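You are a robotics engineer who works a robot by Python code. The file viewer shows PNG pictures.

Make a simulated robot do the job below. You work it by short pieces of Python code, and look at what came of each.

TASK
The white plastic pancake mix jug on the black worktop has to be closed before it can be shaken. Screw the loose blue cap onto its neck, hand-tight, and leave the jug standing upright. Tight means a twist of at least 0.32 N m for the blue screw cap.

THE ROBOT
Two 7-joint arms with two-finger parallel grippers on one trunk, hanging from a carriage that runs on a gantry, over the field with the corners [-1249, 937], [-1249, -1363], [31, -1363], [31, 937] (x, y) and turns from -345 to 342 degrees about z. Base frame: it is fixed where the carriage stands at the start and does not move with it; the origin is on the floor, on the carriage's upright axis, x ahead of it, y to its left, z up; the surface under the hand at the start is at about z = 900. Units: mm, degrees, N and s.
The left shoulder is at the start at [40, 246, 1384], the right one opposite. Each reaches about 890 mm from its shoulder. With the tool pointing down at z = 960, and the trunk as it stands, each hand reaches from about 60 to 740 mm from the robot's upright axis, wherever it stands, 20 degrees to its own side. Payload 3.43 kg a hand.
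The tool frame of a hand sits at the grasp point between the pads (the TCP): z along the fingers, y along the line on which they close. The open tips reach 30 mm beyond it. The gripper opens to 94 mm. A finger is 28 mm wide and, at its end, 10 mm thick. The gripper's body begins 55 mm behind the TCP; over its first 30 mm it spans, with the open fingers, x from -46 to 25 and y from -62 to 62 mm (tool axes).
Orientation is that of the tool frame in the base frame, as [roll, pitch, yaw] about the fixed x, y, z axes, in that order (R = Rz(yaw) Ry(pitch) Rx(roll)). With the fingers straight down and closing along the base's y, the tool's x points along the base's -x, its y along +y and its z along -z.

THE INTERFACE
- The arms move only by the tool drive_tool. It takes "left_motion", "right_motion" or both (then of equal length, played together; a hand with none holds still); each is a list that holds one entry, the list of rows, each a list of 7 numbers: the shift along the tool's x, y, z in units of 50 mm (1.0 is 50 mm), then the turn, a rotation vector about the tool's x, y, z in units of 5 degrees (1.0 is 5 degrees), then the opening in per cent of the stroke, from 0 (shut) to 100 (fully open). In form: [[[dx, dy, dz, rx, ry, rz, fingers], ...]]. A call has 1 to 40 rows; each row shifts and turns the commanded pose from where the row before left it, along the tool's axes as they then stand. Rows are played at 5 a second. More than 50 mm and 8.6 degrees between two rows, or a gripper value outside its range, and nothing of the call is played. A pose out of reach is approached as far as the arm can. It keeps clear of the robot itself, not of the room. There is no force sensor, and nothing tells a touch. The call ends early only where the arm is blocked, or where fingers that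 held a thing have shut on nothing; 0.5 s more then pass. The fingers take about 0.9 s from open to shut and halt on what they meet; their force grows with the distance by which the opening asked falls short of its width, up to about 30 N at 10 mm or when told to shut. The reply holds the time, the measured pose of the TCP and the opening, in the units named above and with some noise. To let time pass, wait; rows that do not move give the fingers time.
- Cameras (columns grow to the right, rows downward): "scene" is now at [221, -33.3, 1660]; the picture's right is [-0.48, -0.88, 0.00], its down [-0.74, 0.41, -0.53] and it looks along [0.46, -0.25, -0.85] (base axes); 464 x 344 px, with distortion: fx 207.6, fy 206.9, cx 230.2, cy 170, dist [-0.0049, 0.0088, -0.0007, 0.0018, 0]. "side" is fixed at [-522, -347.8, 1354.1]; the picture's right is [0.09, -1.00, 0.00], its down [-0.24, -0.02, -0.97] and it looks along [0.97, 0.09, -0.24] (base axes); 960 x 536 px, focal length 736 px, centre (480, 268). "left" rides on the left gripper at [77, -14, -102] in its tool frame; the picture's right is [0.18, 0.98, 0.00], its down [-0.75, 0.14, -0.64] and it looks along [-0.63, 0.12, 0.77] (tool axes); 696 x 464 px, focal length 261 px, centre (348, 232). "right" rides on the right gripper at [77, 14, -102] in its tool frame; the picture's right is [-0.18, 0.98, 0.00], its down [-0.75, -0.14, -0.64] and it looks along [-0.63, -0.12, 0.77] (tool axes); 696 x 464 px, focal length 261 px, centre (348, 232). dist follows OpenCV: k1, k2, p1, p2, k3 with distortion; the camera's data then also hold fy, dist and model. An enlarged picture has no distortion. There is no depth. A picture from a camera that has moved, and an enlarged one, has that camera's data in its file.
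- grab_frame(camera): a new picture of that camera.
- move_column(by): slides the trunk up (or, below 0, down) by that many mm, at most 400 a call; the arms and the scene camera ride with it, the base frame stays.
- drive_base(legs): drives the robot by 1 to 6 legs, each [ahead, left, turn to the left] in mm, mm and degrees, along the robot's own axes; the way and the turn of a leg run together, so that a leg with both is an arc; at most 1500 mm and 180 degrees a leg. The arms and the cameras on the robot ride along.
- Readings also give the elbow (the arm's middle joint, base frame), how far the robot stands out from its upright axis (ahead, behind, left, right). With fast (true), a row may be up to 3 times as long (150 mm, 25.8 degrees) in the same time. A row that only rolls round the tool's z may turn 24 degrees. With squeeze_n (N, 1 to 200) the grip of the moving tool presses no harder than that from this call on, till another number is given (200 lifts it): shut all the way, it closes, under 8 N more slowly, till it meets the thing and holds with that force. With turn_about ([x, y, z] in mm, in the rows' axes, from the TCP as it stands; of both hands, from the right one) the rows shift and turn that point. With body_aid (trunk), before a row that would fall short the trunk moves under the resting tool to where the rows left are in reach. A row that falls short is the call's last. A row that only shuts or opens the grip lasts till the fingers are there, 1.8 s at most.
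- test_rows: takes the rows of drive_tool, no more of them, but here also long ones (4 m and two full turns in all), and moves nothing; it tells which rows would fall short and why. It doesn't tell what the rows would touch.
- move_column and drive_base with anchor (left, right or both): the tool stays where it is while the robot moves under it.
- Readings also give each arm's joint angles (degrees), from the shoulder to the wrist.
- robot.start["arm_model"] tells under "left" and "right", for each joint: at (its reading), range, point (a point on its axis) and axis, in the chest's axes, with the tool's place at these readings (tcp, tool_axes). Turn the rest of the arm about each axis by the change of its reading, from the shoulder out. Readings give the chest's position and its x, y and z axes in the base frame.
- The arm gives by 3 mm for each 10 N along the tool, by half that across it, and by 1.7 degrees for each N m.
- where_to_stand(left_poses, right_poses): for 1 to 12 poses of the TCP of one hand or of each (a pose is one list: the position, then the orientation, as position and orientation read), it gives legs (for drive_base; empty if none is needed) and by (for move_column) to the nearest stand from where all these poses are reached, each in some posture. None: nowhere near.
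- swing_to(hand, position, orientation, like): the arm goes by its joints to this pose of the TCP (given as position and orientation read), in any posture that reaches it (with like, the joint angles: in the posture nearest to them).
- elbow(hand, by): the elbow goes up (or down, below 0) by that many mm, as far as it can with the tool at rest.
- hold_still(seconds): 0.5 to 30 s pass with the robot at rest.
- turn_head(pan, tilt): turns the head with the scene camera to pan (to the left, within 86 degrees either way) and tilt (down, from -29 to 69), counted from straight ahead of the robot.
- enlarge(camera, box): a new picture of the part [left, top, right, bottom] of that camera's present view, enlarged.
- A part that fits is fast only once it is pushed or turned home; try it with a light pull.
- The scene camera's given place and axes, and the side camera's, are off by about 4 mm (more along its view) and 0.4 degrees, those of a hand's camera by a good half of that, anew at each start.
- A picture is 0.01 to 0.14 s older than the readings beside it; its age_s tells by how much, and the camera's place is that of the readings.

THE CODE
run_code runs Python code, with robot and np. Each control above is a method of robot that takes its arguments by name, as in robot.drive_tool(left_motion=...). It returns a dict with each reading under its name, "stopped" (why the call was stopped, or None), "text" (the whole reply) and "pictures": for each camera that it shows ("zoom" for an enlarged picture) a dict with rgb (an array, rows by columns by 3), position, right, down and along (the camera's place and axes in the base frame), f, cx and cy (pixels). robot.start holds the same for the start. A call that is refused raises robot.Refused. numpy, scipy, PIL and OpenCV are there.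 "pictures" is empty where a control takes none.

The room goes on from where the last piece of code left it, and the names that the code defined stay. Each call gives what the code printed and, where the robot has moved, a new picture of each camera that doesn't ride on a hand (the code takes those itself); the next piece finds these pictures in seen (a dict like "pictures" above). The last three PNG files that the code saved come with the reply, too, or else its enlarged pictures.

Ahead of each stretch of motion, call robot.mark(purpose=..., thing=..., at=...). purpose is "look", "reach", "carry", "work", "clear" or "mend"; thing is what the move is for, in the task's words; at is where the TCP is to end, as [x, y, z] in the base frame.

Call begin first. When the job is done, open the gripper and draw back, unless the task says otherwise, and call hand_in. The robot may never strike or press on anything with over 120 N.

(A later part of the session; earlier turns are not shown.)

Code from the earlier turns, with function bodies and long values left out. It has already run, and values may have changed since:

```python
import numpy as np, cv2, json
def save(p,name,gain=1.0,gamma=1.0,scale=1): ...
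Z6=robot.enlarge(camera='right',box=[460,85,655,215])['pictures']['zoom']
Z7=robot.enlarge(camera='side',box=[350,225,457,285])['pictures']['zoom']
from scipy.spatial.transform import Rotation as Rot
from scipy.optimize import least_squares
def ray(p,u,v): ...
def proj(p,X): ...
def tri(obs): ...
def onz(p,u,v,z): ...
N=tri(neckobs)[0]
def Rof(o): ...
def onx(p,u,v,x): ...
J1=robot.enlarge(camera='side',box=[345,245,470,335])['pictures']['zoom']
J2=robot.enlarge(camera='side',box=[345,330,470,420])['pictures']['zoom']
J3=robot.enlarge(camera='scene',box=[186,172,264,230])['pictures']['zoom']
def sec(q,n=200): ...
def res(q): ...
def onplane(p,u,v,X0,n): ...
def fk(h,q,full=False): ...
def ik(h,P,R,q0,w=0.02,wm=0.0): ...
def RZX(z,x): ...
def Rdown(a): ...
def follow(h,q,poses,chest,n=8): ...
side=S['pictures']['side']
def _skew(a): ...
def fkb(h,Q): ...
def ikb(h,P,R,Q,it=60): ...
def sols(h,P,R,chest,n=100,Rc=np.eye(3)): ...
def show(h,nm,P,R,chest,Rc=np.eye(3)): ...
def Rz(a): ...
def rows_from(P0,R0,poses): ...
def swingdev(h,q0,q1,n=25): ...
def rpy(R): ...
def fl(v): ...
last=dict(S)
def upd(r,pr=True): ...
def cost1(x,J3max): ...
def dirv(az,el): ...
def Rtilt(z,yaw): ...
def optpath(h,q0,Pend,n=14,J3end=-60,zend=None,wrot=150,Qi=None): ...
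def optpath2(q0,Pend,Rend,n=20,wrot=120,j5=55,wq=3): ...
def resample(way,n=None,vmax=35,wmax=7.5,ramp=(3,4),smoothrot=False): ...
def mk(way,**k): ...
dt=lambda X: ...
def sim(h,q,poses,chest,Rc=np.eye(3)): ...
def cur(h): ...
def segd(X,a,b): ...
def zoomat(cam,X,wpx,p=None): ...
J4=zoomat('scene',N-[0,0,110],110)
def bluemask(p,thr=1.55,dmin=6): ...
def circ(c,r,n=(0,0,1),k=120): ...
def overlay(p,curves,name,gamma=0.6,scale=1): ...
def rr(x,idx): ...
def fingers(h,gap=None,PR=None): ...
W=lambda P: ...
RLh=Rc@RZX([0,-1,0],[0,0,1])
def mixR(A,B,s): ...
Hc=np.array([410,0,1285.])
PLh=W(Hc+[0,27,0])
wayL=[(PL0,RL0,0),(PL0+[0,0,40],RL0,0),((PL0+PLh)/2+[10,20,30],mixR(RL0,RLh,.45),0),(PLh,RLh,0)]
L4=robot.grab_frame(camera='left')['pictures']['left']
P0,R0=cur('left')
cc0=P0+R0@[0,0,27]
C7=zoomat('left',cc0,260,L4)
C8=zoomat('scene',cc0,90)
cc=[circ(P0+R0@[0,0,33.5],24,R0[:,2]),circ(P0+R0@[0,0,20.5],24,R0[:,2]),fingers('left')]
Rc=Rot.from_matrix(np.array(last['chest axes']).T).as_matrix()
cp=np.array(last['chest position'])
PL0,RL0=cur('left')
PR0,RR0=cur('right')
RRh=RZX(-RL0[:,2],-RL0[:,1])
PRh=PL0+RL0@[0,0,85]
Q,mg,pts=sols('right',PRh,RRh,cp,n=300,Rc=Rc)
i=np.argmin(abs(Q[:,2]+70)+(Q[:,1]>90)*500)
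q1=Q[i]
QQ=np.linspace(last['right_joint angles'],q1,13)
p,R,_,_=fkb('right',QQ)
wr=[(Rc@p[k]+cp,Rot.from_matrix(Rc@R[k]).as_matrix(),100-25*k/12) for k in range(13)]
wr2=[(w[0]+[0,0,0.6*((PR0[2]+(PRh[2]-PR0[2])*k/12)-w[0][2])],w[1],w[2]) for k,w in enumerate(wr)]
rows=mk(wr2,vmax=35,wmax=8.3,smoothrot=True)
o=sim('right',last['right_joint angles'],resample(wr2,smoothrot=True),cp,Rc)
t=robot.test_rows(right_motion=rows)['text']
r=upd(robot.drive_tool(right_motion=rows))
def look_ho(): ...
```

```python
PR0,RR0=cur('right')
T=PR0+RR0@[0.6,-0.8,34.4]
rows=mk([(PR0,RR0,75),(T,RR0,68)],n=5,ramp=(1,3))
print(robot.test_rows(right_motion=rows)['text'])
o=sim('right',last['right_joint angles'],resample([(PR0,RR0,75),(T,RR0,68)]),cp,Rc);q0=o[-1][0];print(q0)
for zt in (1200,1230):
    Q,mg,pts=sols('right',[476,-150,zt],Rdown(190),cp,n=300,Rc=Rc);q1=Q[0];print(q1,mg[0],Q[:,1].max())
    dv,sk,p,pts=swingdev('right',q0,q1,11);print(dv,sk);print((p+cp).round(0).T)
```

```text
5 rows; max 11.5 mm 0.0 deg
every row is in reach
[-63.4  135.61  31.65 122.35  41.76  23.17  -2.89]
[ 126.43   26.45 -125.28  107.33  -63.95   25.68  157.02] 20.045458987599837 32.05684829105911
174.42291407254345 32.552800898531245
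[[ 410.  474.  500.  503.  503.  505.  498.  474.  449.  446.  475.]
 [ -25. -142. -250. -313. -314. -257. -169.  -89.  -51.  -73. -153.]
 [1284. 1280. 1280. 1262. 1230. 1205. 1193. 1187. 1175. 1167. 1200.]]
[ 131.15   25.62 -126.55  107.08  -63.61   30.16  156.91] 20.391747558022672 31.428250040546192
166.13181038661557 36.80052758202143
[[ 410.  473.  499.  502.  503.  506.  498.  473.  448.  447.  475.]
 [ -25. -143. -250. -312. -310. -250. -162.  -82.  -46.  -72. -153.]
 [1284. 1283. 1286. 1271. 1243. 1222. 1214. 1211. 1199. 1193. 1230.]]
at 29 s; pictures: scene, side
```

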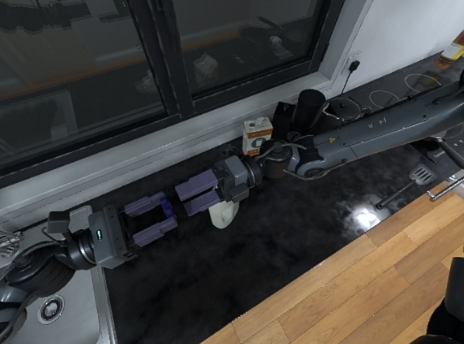

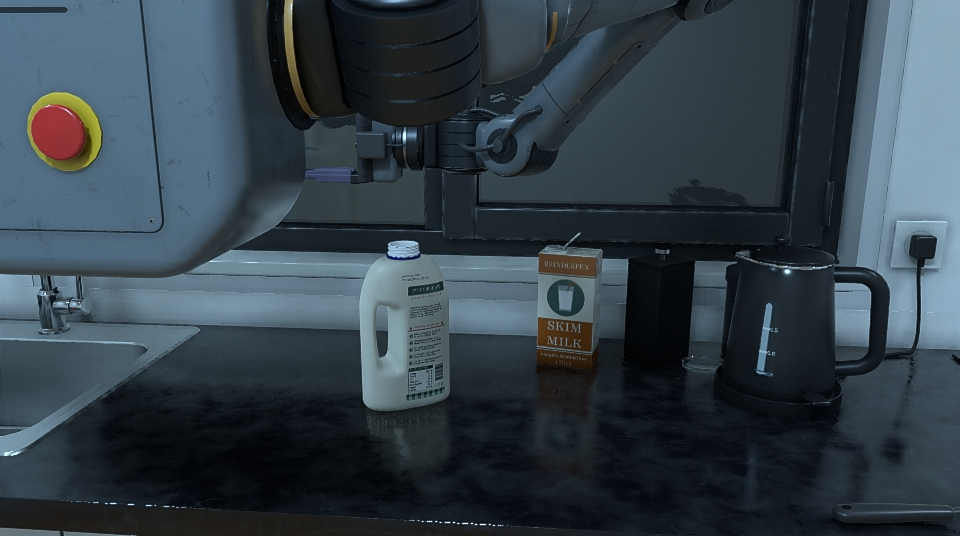

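```python
robot.mark(purpose='reach',thing='blue cap',at=fl(T))
r=upd(robot.drive_tool(right_motion=rows))
HO2=look_ho()
def rel():
    PL0,RL0=cur('left');PR0,RR0=cur('right');print('right in left',RL0.T@(PR0-PL0),'z axis',np.degrees(RL0.T@RR0[:,2]))
rel()
```

```text
t: 30.0
left_position: [409.9, 26.8, 1282.5]
left_orientation: [175.2, -89.7, -84.8]
left_finger_gap: 48.0
left_joint angles: [69.9, 60.2, -83.9, 124.0, -3.6, 26.1, -106.4]
left_elbow: [222.1, 523.7, 1322.9]
right_position: [410.2, -23.0, 1283.9]
right_orientation: [-89.6, 0.1, 0.5]
right_finger_gap: 63.7
right_joint angles: [-63.4, 135.8, 32.0, 122.2, 41.5, 23.1, -2.6]
right_elbow: [282.6, -467.5, 1474.7]
right joints allow a turn about the tool's z of: [170.0, -170.0]
trunk travel left (down, up): [-539.0, 242.0]
robot x, y, heading: [-1.0, -0.8, 0.4]
stands out: [515.0, 94.0, 594.0, 553.0]
chest position: [-0.1, 0.6, 1386.4]
chest axes: [[1.0, 0.0043, 0.0], [-0.0043, 1.0, 0.0], [0.0, 0.0, 1.0]]
head pan, tilt: [-28.7, 58.1]
right in left [ 1.66  0.05 49.79] z axis [  0.1   0.1 -57.3]
at 30 s; pictures: scene, side, a.png, b.png, c.png
```

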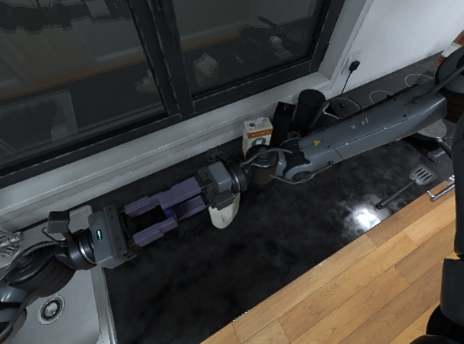

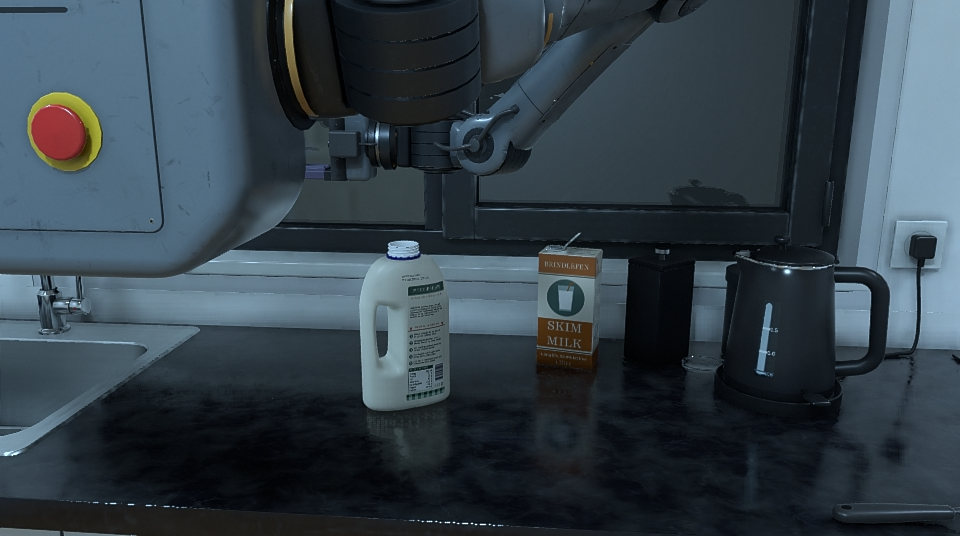

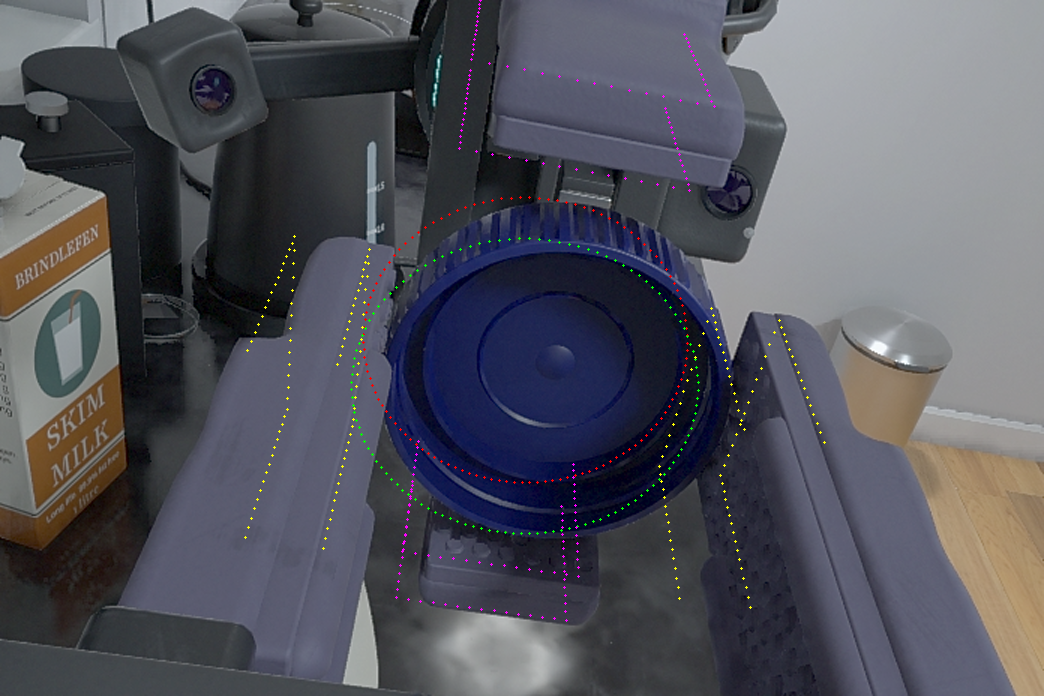

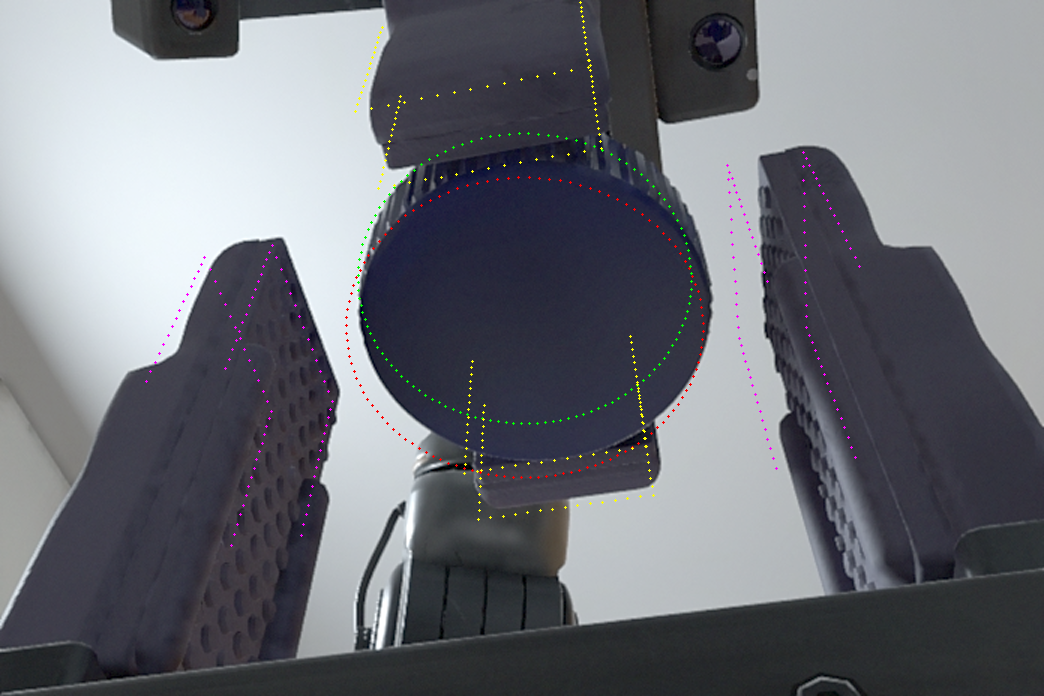

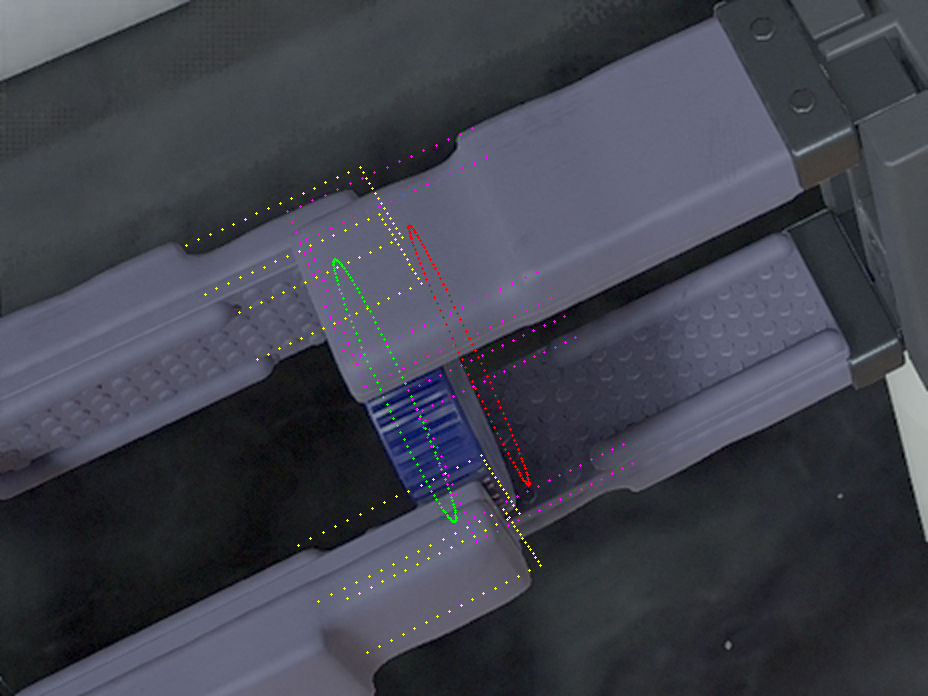

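```python
robot.mark(purpose='reach',thing='blue cap',at=fl(T))
r=upd(robot.drive_tool(right_motion=[[[0,0,0,0,0,0,0]]],squeeze_n=200),False)
print(r['left_finger_gap'],r['right_finger_gap']);rel()
HO3=look_ho()
def shifted(p,u,v,X):
    q=dict(p);a=proj(p,X)[0];q['cx']=p['cx']+u-a[0];q['cy']=p['cy']+v-a[1];return q
N0=np.array([476.5,-151,1136.3])
a=proj(Z7,N0)[0];du=(np.array([479,171])-a)/Z7['f']
def sh_side(p): q=dict(p);q['cx']=p['cx']+du[0]*p['f'];q['cy']=p['cy']+du[1]*p['f'];return q
j1,j2=sh_side(J1),sh_side(J2);z6=shifted(Z6,516,379,N0);j3=shifted(J3,439/2,144/2,N0);j4=shifted(J4,199/2,386/2,N0)
pts=[tri([(j1,483,302),(z6,386,215),(j3,554/2,344/2),(j4,508/2,343/2)]),
     tri([(j1,696,264),(z6,229,325),(j4,460/2,153/2)]),
     tri([(j1,501,508),(z6,296,166),(j4,613/2,331/2)]),
     tri([(j1,687,474),(z6,175,251),(j4,580/2,176/2)]),
     tri([(j2,487,232),(z6,243,123),(j4,700/2,349/2)]),
     tri([(j2,632,207),(z6,167,161),(j4,689/2,233/2)]),
     tri([(j2,474,387),(z6,202,88),(j3,546/2,553/2),(j4,758/2,358/2)]),
     tri([(j2,702,337),(z6,80,178),(j4,717/2,187/2)])]
for p in pts: print(p)
P=np.array([p[0] for p in pts])
sil=[(j2,208,280),(j2,731,200),(z6,110,285),(z6,400,85),(j3,290/2,540/2),(j3,630/2,370/2),(j4,600/2,150/2),(j4,560/2,609/2)]
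N=N0
f=least_squares(res,[476,-150,75,38,-50,3]);print(f.x,f.fun);jq=f.x
```

```text
48.0 47.4
right in left [ 1.37  0.14 49.9 ] z axis [  0.1  -0.  -57.3]
(array([ 442.09, -163.76, 1071.91]), [1.5, 2.0, 0.6, 1.7])
(array([ 478.99, -208.24, 1071.68]), [1.2, 1.3, 1.7])
(array([ 440.78, -167.12, 1021.71]), [1.3, 2.3, 2.5])
(array([ 469.91, -207.12, 1021.63]), [1.5, 1.7, 2.1])
(array([ 440.45, -161.68,  965.44]), [1.4, 4.9, 4.1])
(array([ 453.22, -193.92,  968.76]), [2.2, 3.9, 3.0])
(array([ 436.99, -159.98,  926.76]), [2.2, 3.4, 1.1, 3.4])
(array([ 472.33, -209.87,  926.06]), [2.0, 1.8, 2.8])
[ 475.44 -152.45   65.27   37.02  -66.39    2.32] [-1.13 -2.2   0.87 -0.07  0.87  0.44  2.61  0.6  -1.92 -3.04  0.62 -0.54 -1.21  2.3   1.36  0.13 -0.53 -0.72]
at 31 s; pictures: scene, side, a.png, b.png, c.png
```

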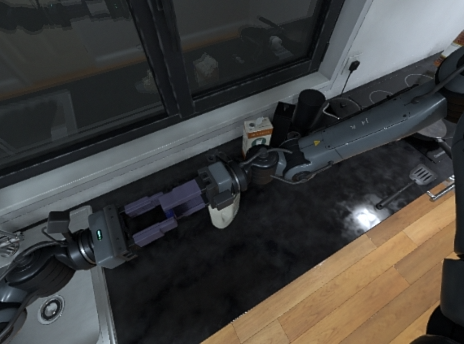

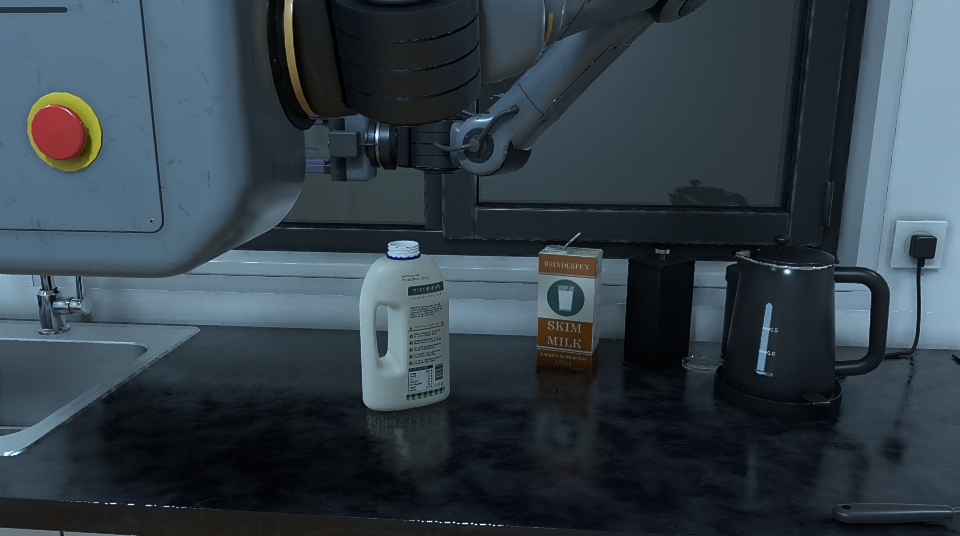

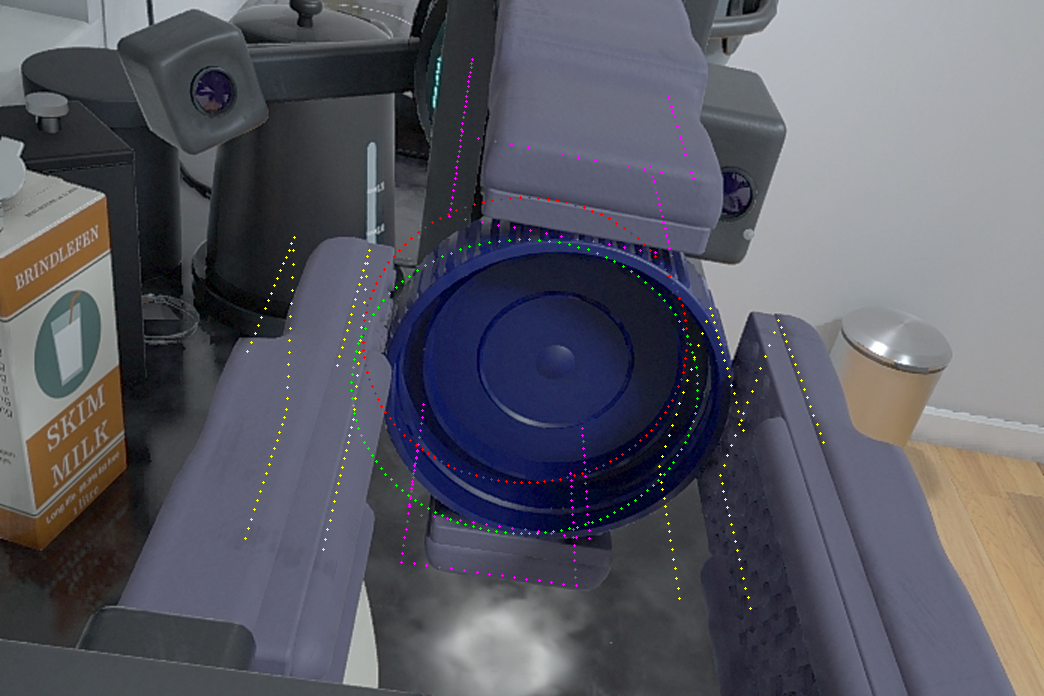

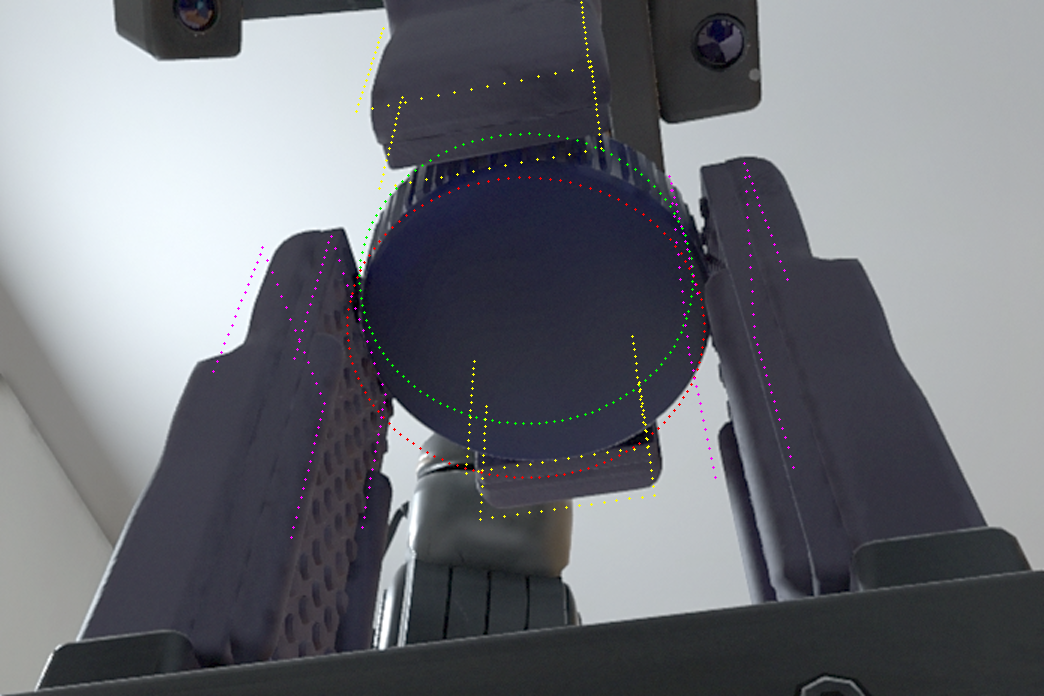

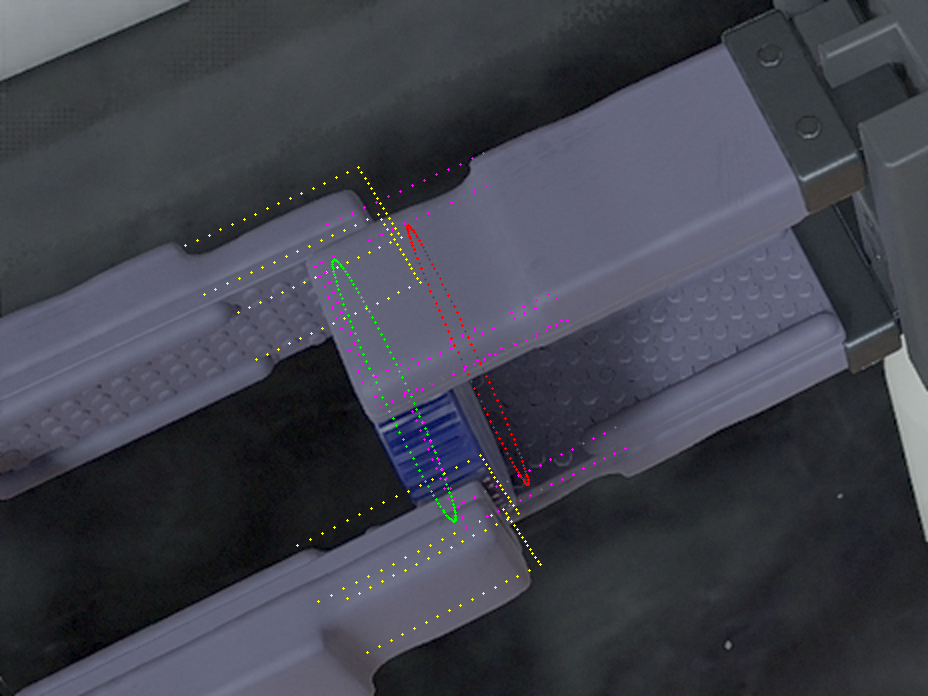

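```python
th=-66;JC=np.array([475.5,-152,0]);ax=dirv(th,0)
RLj=RZX(ax,[0,0,1]);PL0,RL0=cur('left')
Tp=JC-125*ax+[0,0,1075]
wayL=[(PL0,RL0,100),(PL0+RL0@[0,0,-28],RL0,100),(np.array([407,62,1235.]),mixR(RL0,RLj,.2),100),(np.array([408,20,1140.]),mixR(RL0,RLj,.75),100),(Tp,RLj,100)]
rows=mk(wayL,vmax=30);rows[0].insert(0,[0,0,0,0,0,0,100.])
o=sim('left',last['left_joint angles'],resample(wayL+[(JC-15*ax+[0,0,1015],RLj,100)]),cp,Rc)
for q,pt,e in o[::3]+[o[-1]]: print(q.round(0),pt[3].round(0),pt[4].round(0),round(e,1))
t=robot.test_rows(left_motion=rows)['text'];print(t)
assert 'every row' in t
robot.mark(purpose='reach',thing='pancake mix jug',at=fl(Tp))
r=upd(robot.drive_tool(left_motion=rows))
L5=robot.grab_frame(camera='left')['pictures']['left']
J5=robot.enlarge(camera='left',box=[180,0,570,260])['pictures']['zoom']
def jugc(q): return [np.c_[sec(q,100),np.full(100,z)] for z in (915,1015,1060)]+[circ([q[0],q[1],1136.3],21)]
overlay(J5,jugc(jq),'a.png',scale=1.5)
PR0,RR0=cur('right');R5=zoomat('right',PR0+RR0@[0,0,25],260);overlay(R5,[],'b.png')
```

```text
13 rows; max 34.6 mm 3.5 deg
[  70.   61.  -84.  124.   -3.   27. -107.] [ 217.  530. 1323.] [ 374.  294. 1294.] 0.0
[  63.   65.  -88.  124.    2.   25. -114.] [ 189.  543. 1310.] [ 348.  317. 1240.] 0.0
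[  51.   55.  -93.  120.   14.   11. -127.] [ 206.  508. 1246.] [ 312.  265. 1142.] 0.0
[  44.   39.  -94.  106.   21.    6. -133.] [ 234.  436. 1181.] [ 316.  188. 1068.] 0.0
[  43.   24.  -94.   89.   21.    8. -132.] [ 256.  359. 1150.] [ 345.  118. 1029.] 0.0
[  43.   21.  -93.   85.   21.    9. -132.] [ 259.  342. 1146.] [ 352.  102. 1023.] 0.0
every row is in reach
t: 35.3
left_position: [424.6, -37.6, 1075.9]
left_orientation: [150.0, -90.0, -36.1]
left_finger_gap: 94.0
left_joint angles: [44.4, 42.6, -93.3, 110.1, 19.7, 5.6, -132.6]
left_elbow: [225.5, 456.1, 1187.9]
right_position: [410.3, -22.9, 1283.7]
right_orientation: [-89.7, 0.1, 0.5]
right_finger_gap: 47.4
right_joint angles: [-63.3, 135.8, 32.0, 122.3, 41.4, 23.0, -2.5]
right_elbow: [283.0, -465.9, 1475.3]
left joints allow a turn about the tool's z of: [50.0, -340.0]
trunk travel left (down, up): [-539.0, 242.0]
robot x, y, heading: [-1.0, -0.8, 0.4]
stands out: [515.0, 94.0, 520.0, 553.0]
chest position: [-0.1, -1.1, 1384.8]
chest axes: [[1.0, 0.0043, 0.0001], [-0.0043, 1.0, 0.0001], [-0.0001, -0.0001, 1.0]]
head pan, tilt: [-28.7, 58.1]
at 35 s; pictures: scene, side, a.png, b.png
```

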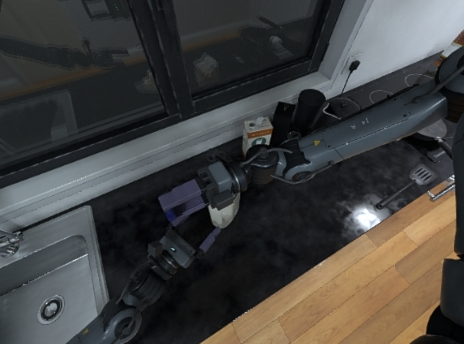

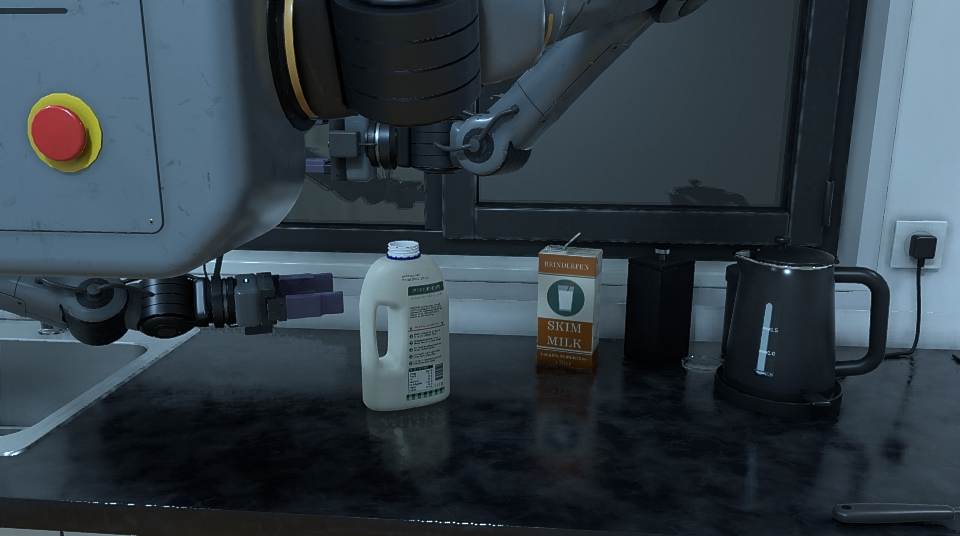

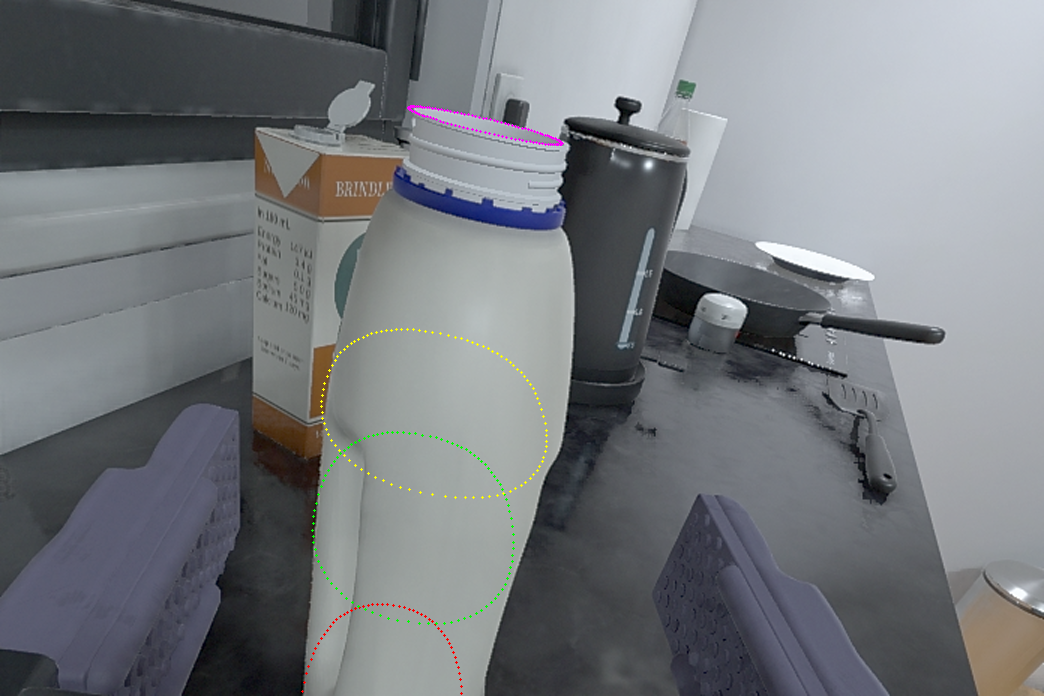

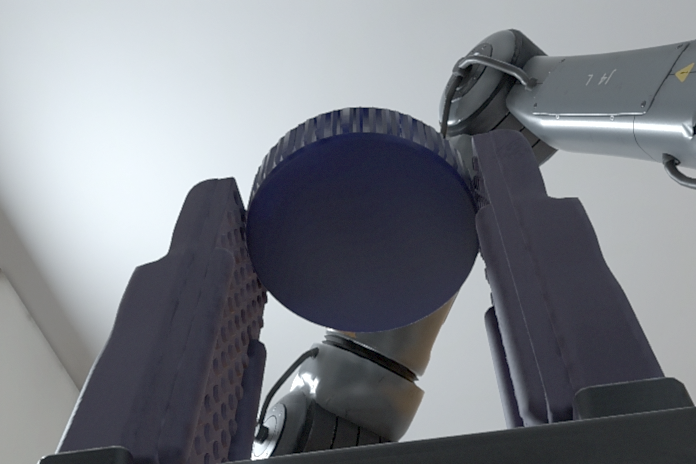

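```python
PL0,RL0=cur('left')
def corrL(p,R): q=dict(p);q['position']=p['position']+R@[0,-4.2,0];return q
j5=corrL(J5,RL0)
nx=np.array([-ax[1],ax[0],0])
for nm,u,v,al in [('neckL',412,108,0),('neckR',568,146,0),('ringL',394,180,0),('ringR',565,213,0),('bodyL',313,550,0),('upperR',573,340,-25),('handleL',355,580,-50),('handleR',511,600,-50)]:
    X=onplane(j5,u/1.5,v/1.5,JC+al*ax,ax);print(nm,round((X-JC)@nx,1),X.round(1))
def corrS(p): q=dict(p);q['position']=p['position']+np.array([0,-1.3,-2.5]);return q
print(tri([(j5,490/1.5,127/1.5),(corrS(Z7),479,171)]))
sil=[(j2,208,280),(j2,731,200),(z6,110,285),(z6,400,85),(j3,630/2,370/2),(j4,600/2,150/2),(j4,560/2,609/2),(j5,313/1.5,550/1.5),(j5,565/1.5,430/1.5),(j3,258/2,400/2)]
def res2(q):
    r=np.array(res(q));r[len(sil):]*=0.3;return r
f=least_squares(res2,[476,-150,75,38,-50,3]);print(f.x,f.fun);jq=f.x
a=overlay(j5,jugc(jq),'a.png',scale=1.5);overlay(j3,jugc(jq),'b.png',scale=2);overlay(z6,jugc(jq),'c.png',scale=1.5);
```

```text
neckL 24.1 [ 497.5 -142.2 1136.4]
neckR -18.9 [ 458.2 -159.7 1135.9]
ringL 26.6 [ 499.8 -141.2 1119.4]
ringR -22.7 [ 454.8 -161.2 1120.4]
bodyL 41.5 [ 513.4 -135.1  990.3]
upperR -29.7 [ 438.2 -141.2 1093.8]
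handleL 22.4 [ 475.6  -97.2 1016.7]
handleR -28.4 [ 429.3 -117.9 1017.8]
(array([ 478.19, -150.6 , 1136.82]), [0.6, 0.6])
[ 476.53 -152.41   65.38   38.87  -66.44    2.26] [-1.27 -2.42  0.09 -0.71  0.26  2.51  0.42 -0.84 -0.67  1.67 -0.82 -0.96 -0.06 -0.21 -0.6   0.52  0.18  0.01  0.   -0.21]
at 35 s; pictures: a.png, b.png, c.png
```

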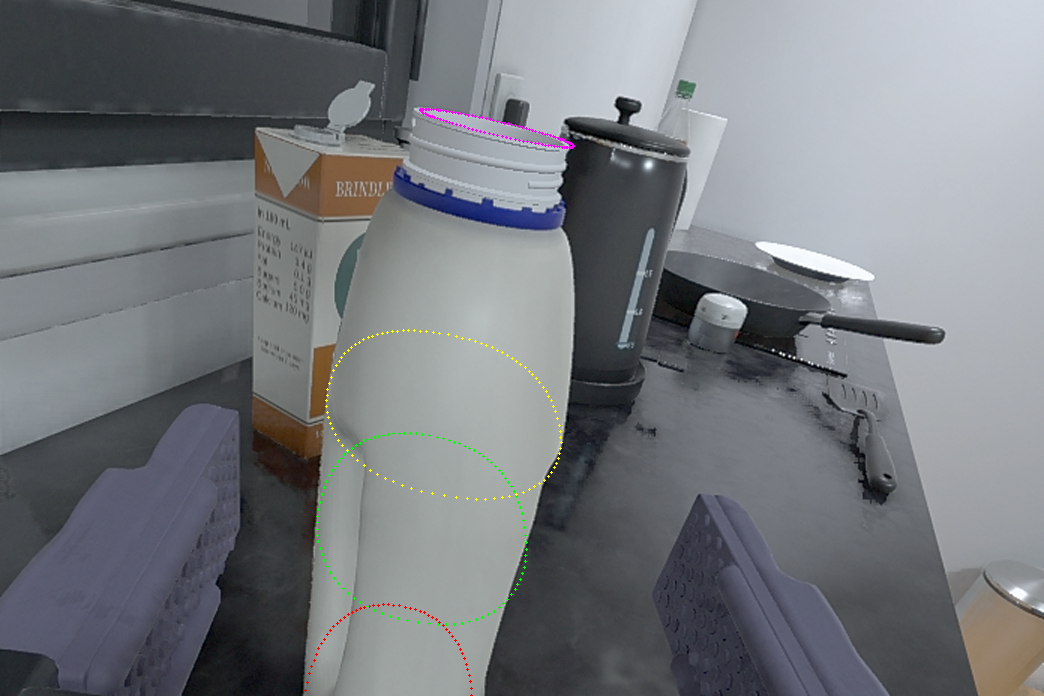

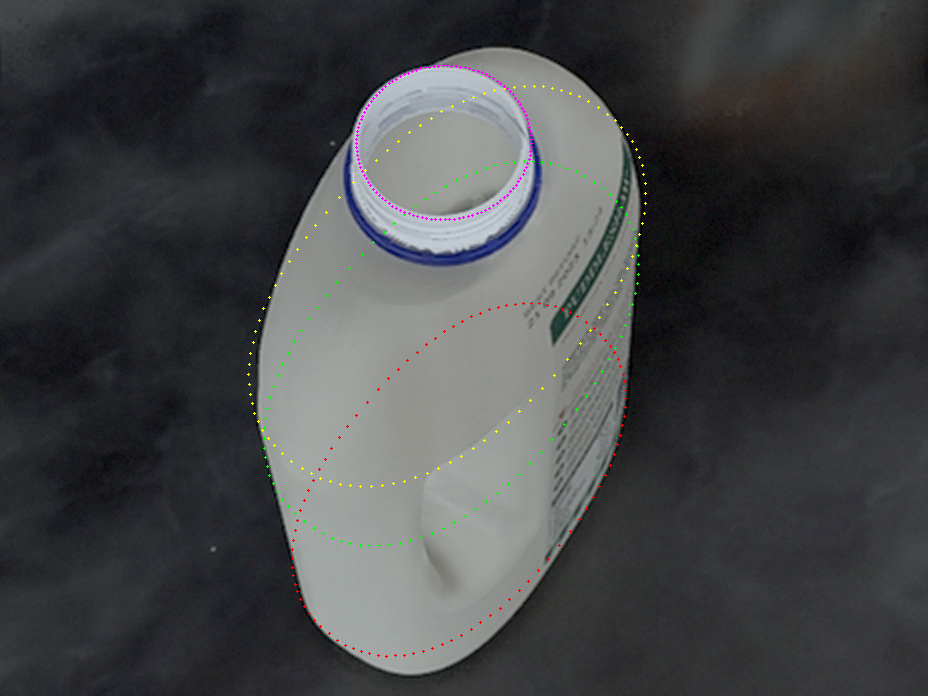

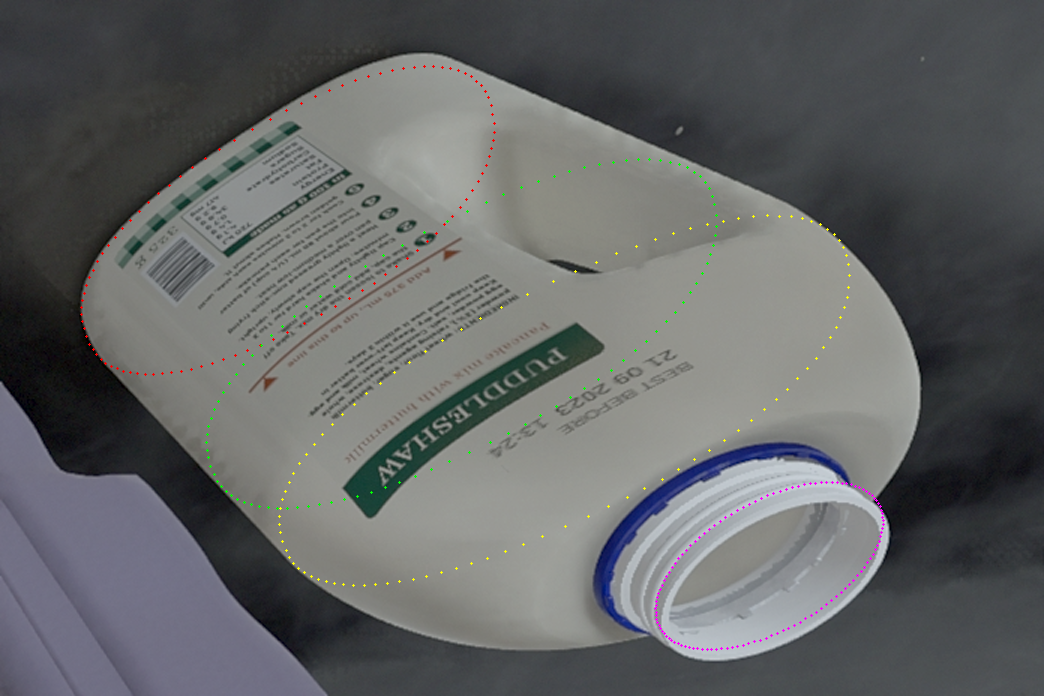

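```python
th=-61.5;JC=np.array([477.8,-151.2,0]);ax=dirv(th,0);nx=np.array([-ax[1],ax[0],0])
RLj=RZX(ax,[0,0,1]);PL0,RL0=cur('left')
Th=JC-18*ax+[0,0,1000]
wayL=[(PL0,RL0,100),(JC-85*ax+[0,0,1022],RLj,100),(JC-50*ax+[0,0,1003],RLj,100),(Th,RLj,100)]
rows=mk(wayL,vmax=22,ramp=(2,4))
t=robot.test_rows(left_motion=rows)['text'];print(t)
assert 'every row' in t
robot.mark(purpose='reach',thing='pancake mix jug',at=fl(Th))
r=upd(robot.drive_tool(left_motion=rows))
PL0,RL0=cur('left')
L6=corrL(robot.grab_frame(camera='left')['pictures']['left'],RL0)
jq=np.array([*JC[:2],66,39,th,2.3])
overlay(L6,[np.c_[sec(jq,100),np.full(100,z)] for z in (1014,1060)]+[fingers('left')],'a.png',scale=1.5,gamma=.9)
S6=zoomat('side',JC+[0,0,1020],360,side);overlay(S6,[],'b.png')
S7=zoomat('scene',JC+[0,0,1000],90);overlay(S7,[],'c.png',scale=2);
```

```text
10 rows; max 20.6 mm 1.4 deg
every row is in reach
t: 37.8
left_position: [469.5, -135.8, 1001.1]
left_orientation: [-45.8, -89.8, 164.2]
left_finger_gap: 94.0
left_joint angles: [39.9, 20.5, -92.9, 84.3, 24.3, 6.8, -133.6]
left_elbow: [246.1, 335.1, 1132.3]
right_position: [410.4, -22.9, 1284.0]
right_orientation: [-89.7, 0.1, 0.5]
right_finger_gap: 47.4
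right_joint angles: [-63.5, 135.8, 32.0, 122.2, 41.5, 23.0, -2.6]
right_elbow: [279.3, -468.7, 1478.0]
left joints allow a turn about the tool's z of: [70.0, -310.0]
trunk travel left (down, up): [-539.0, 242.0]
robot x, y, heading: [-1.0, -0.8, 0.4]
stands out: [534.0, 94.0, 405.0, 553.0]
chest position: [-0.0, 0.7, 1386.3]
chest axes: [[1.0, 0.0043, 0.0], [-0.0043, 1.0, 0.0], [0.0, 0.0, 1.0]]
head pan, tilt: [-28.7, 58.1]
at 38 s; pictures: scene, side, a.png, b.png, c.png
```

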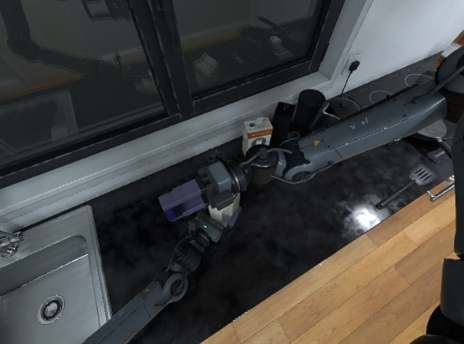

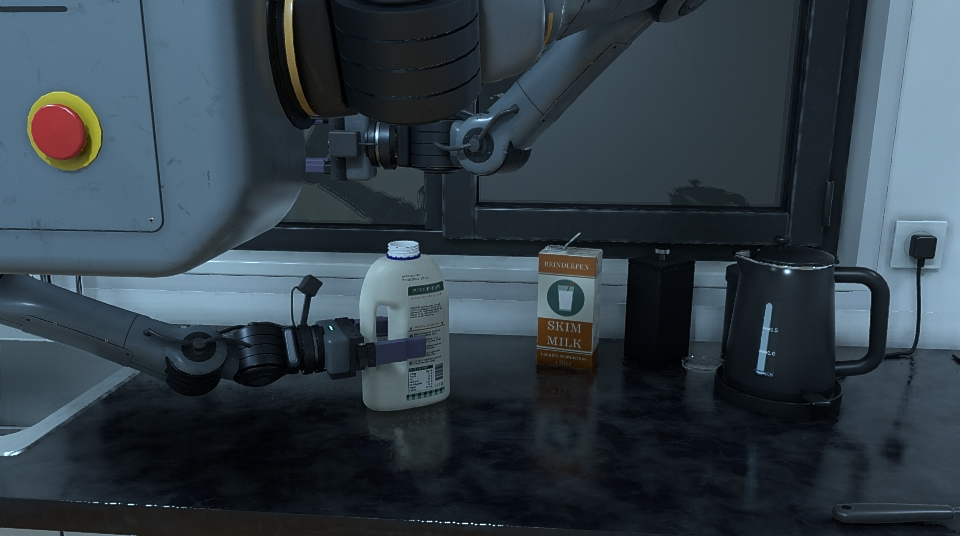

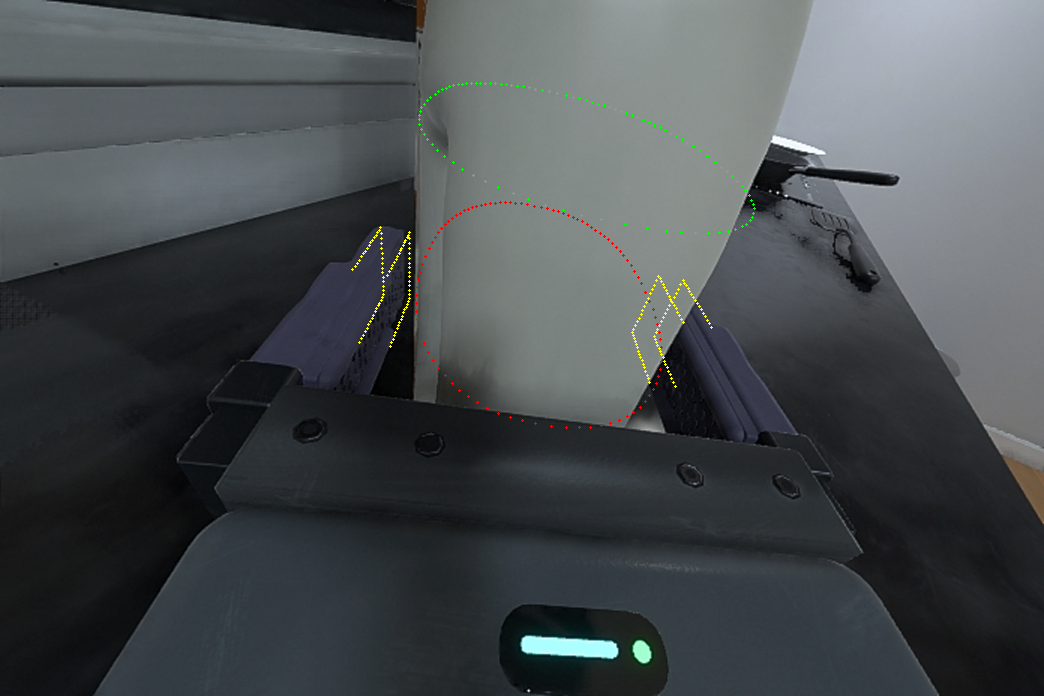

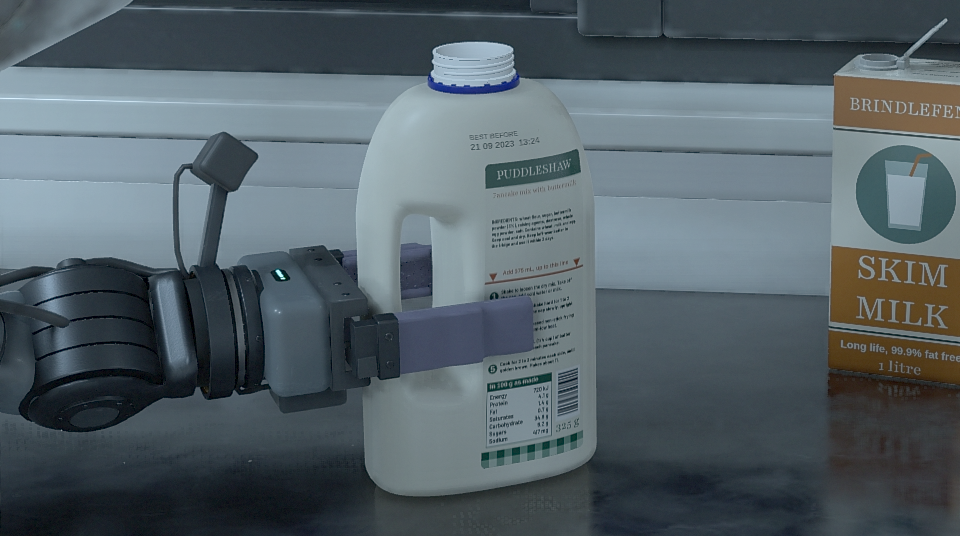

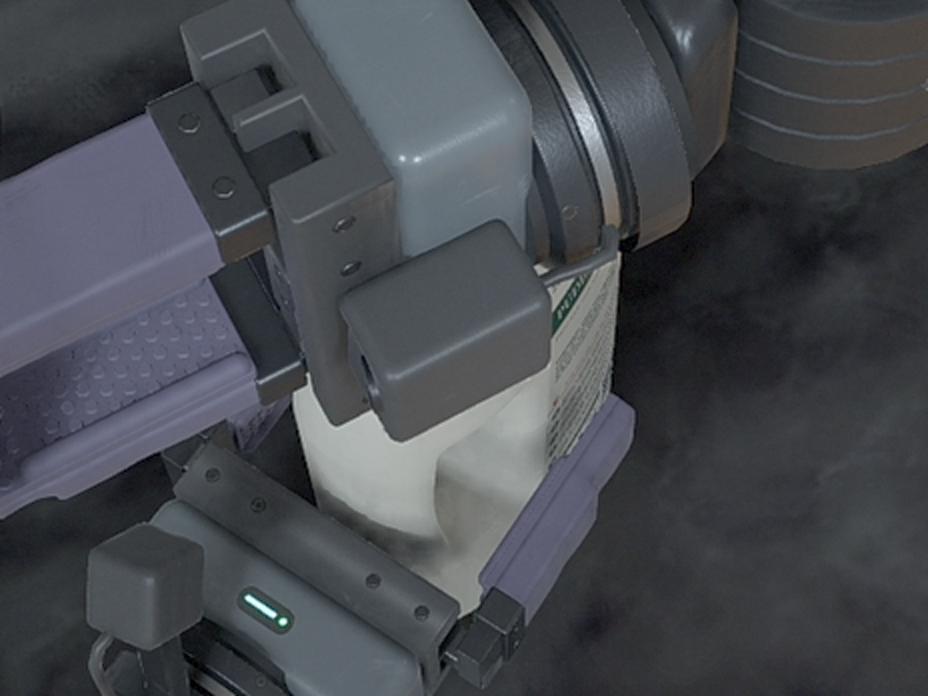

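```python
robot.mark(purpose='reach',thing='pancake mix jug',at=fl(Th))
r=upd(robot.drive_tool(left_motion=[[[0,0,0,0,0,0,g] for g in (90,83,76,60)]],squeeze_n=28))
S8=robot.enlarge(camera='side',box=[350,225,457,285])['pictures']['zoom']
S9=robot.enlarge(camera='side',box=[345,330,470,420])['pictures']['zoom']
def shift(A,B,box):
    l,t,r_,b=box;a=cv2.cvtColor(A['rgb'],cv2.COLOR_RGB2GRAY)[t:b,l:r_];m=cv2.matchTemplate(cv2.cvtColor(B['rgb'],cv2.COLOR_RGB2GRAY),a,cv2.TM_CCOEFF_NORMED)
    _,mx,_,loc=cv2.minMaxLoc(m);return loc[0]-l,loc[1]-t,round(mx,2)
print('neck',shift(Z7,S8,(335,145,625,310)),'foot',shift(J2,S9,(470,260,700,420)))
overlay(S8,[],'a.png');overlay(S9,[],'b.png')
PL0,RL0=cur('left');L6=corrL(robot.grab_frame(camera='left')['pictures']['left'],RL0)
overlay(L6,[np.c_[sec(jq,100),np.full(100,z)] for z in (1014,1060)]+[fingers('left')],'c.png',scale=1.5,gamma=.9);
```

```text
t: 39.6
left_position: [468.7, -134.9, 1001.2]
left_orientation: [5.9, -89.9, 112.7]
left_finger_gap: 72.9
left_joint angles: [39.9, 20.5, -92.9, 84.2, 24.3, 6.9, -133.6]
left_elbow: [246.1, 335.1, 1132.3]
right_position: [410.3, -22.9, 1283.9]
right_orientation: [-89.7, 0.1, 0.5]
right_finger_gap: 47.4
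right_joint angles: [-63.5, 135.8, 32.0, 122.2, 41.5, 23.0, -2.6]
right_elbow: [279.3, -468.7, 1478.0]
left joints allow a turn about the tool's z of: [70.0, -310.0]
trunk travel left (down, up): [-539.0, 242.0]
robot x, y, heading: [-1.0, -0.8, 0.4]
stands out: [524.0, 94.0, 405.0, 553.0]
chest position: [-0.0, 0.7, 1386.3]
chest axes: [[1.0, 0.0043, -0.0001], [-0.0043, 1.0, 0.0001], [0.0001, -0.0001, 1.0]]
head pan, tilt: [-28.7, 58.1]
neck (-1, 2, 0.99) foot (-1, 3, 0.95)
at 40 s; pictures: scene, side, a.png, b.png, c.png
```

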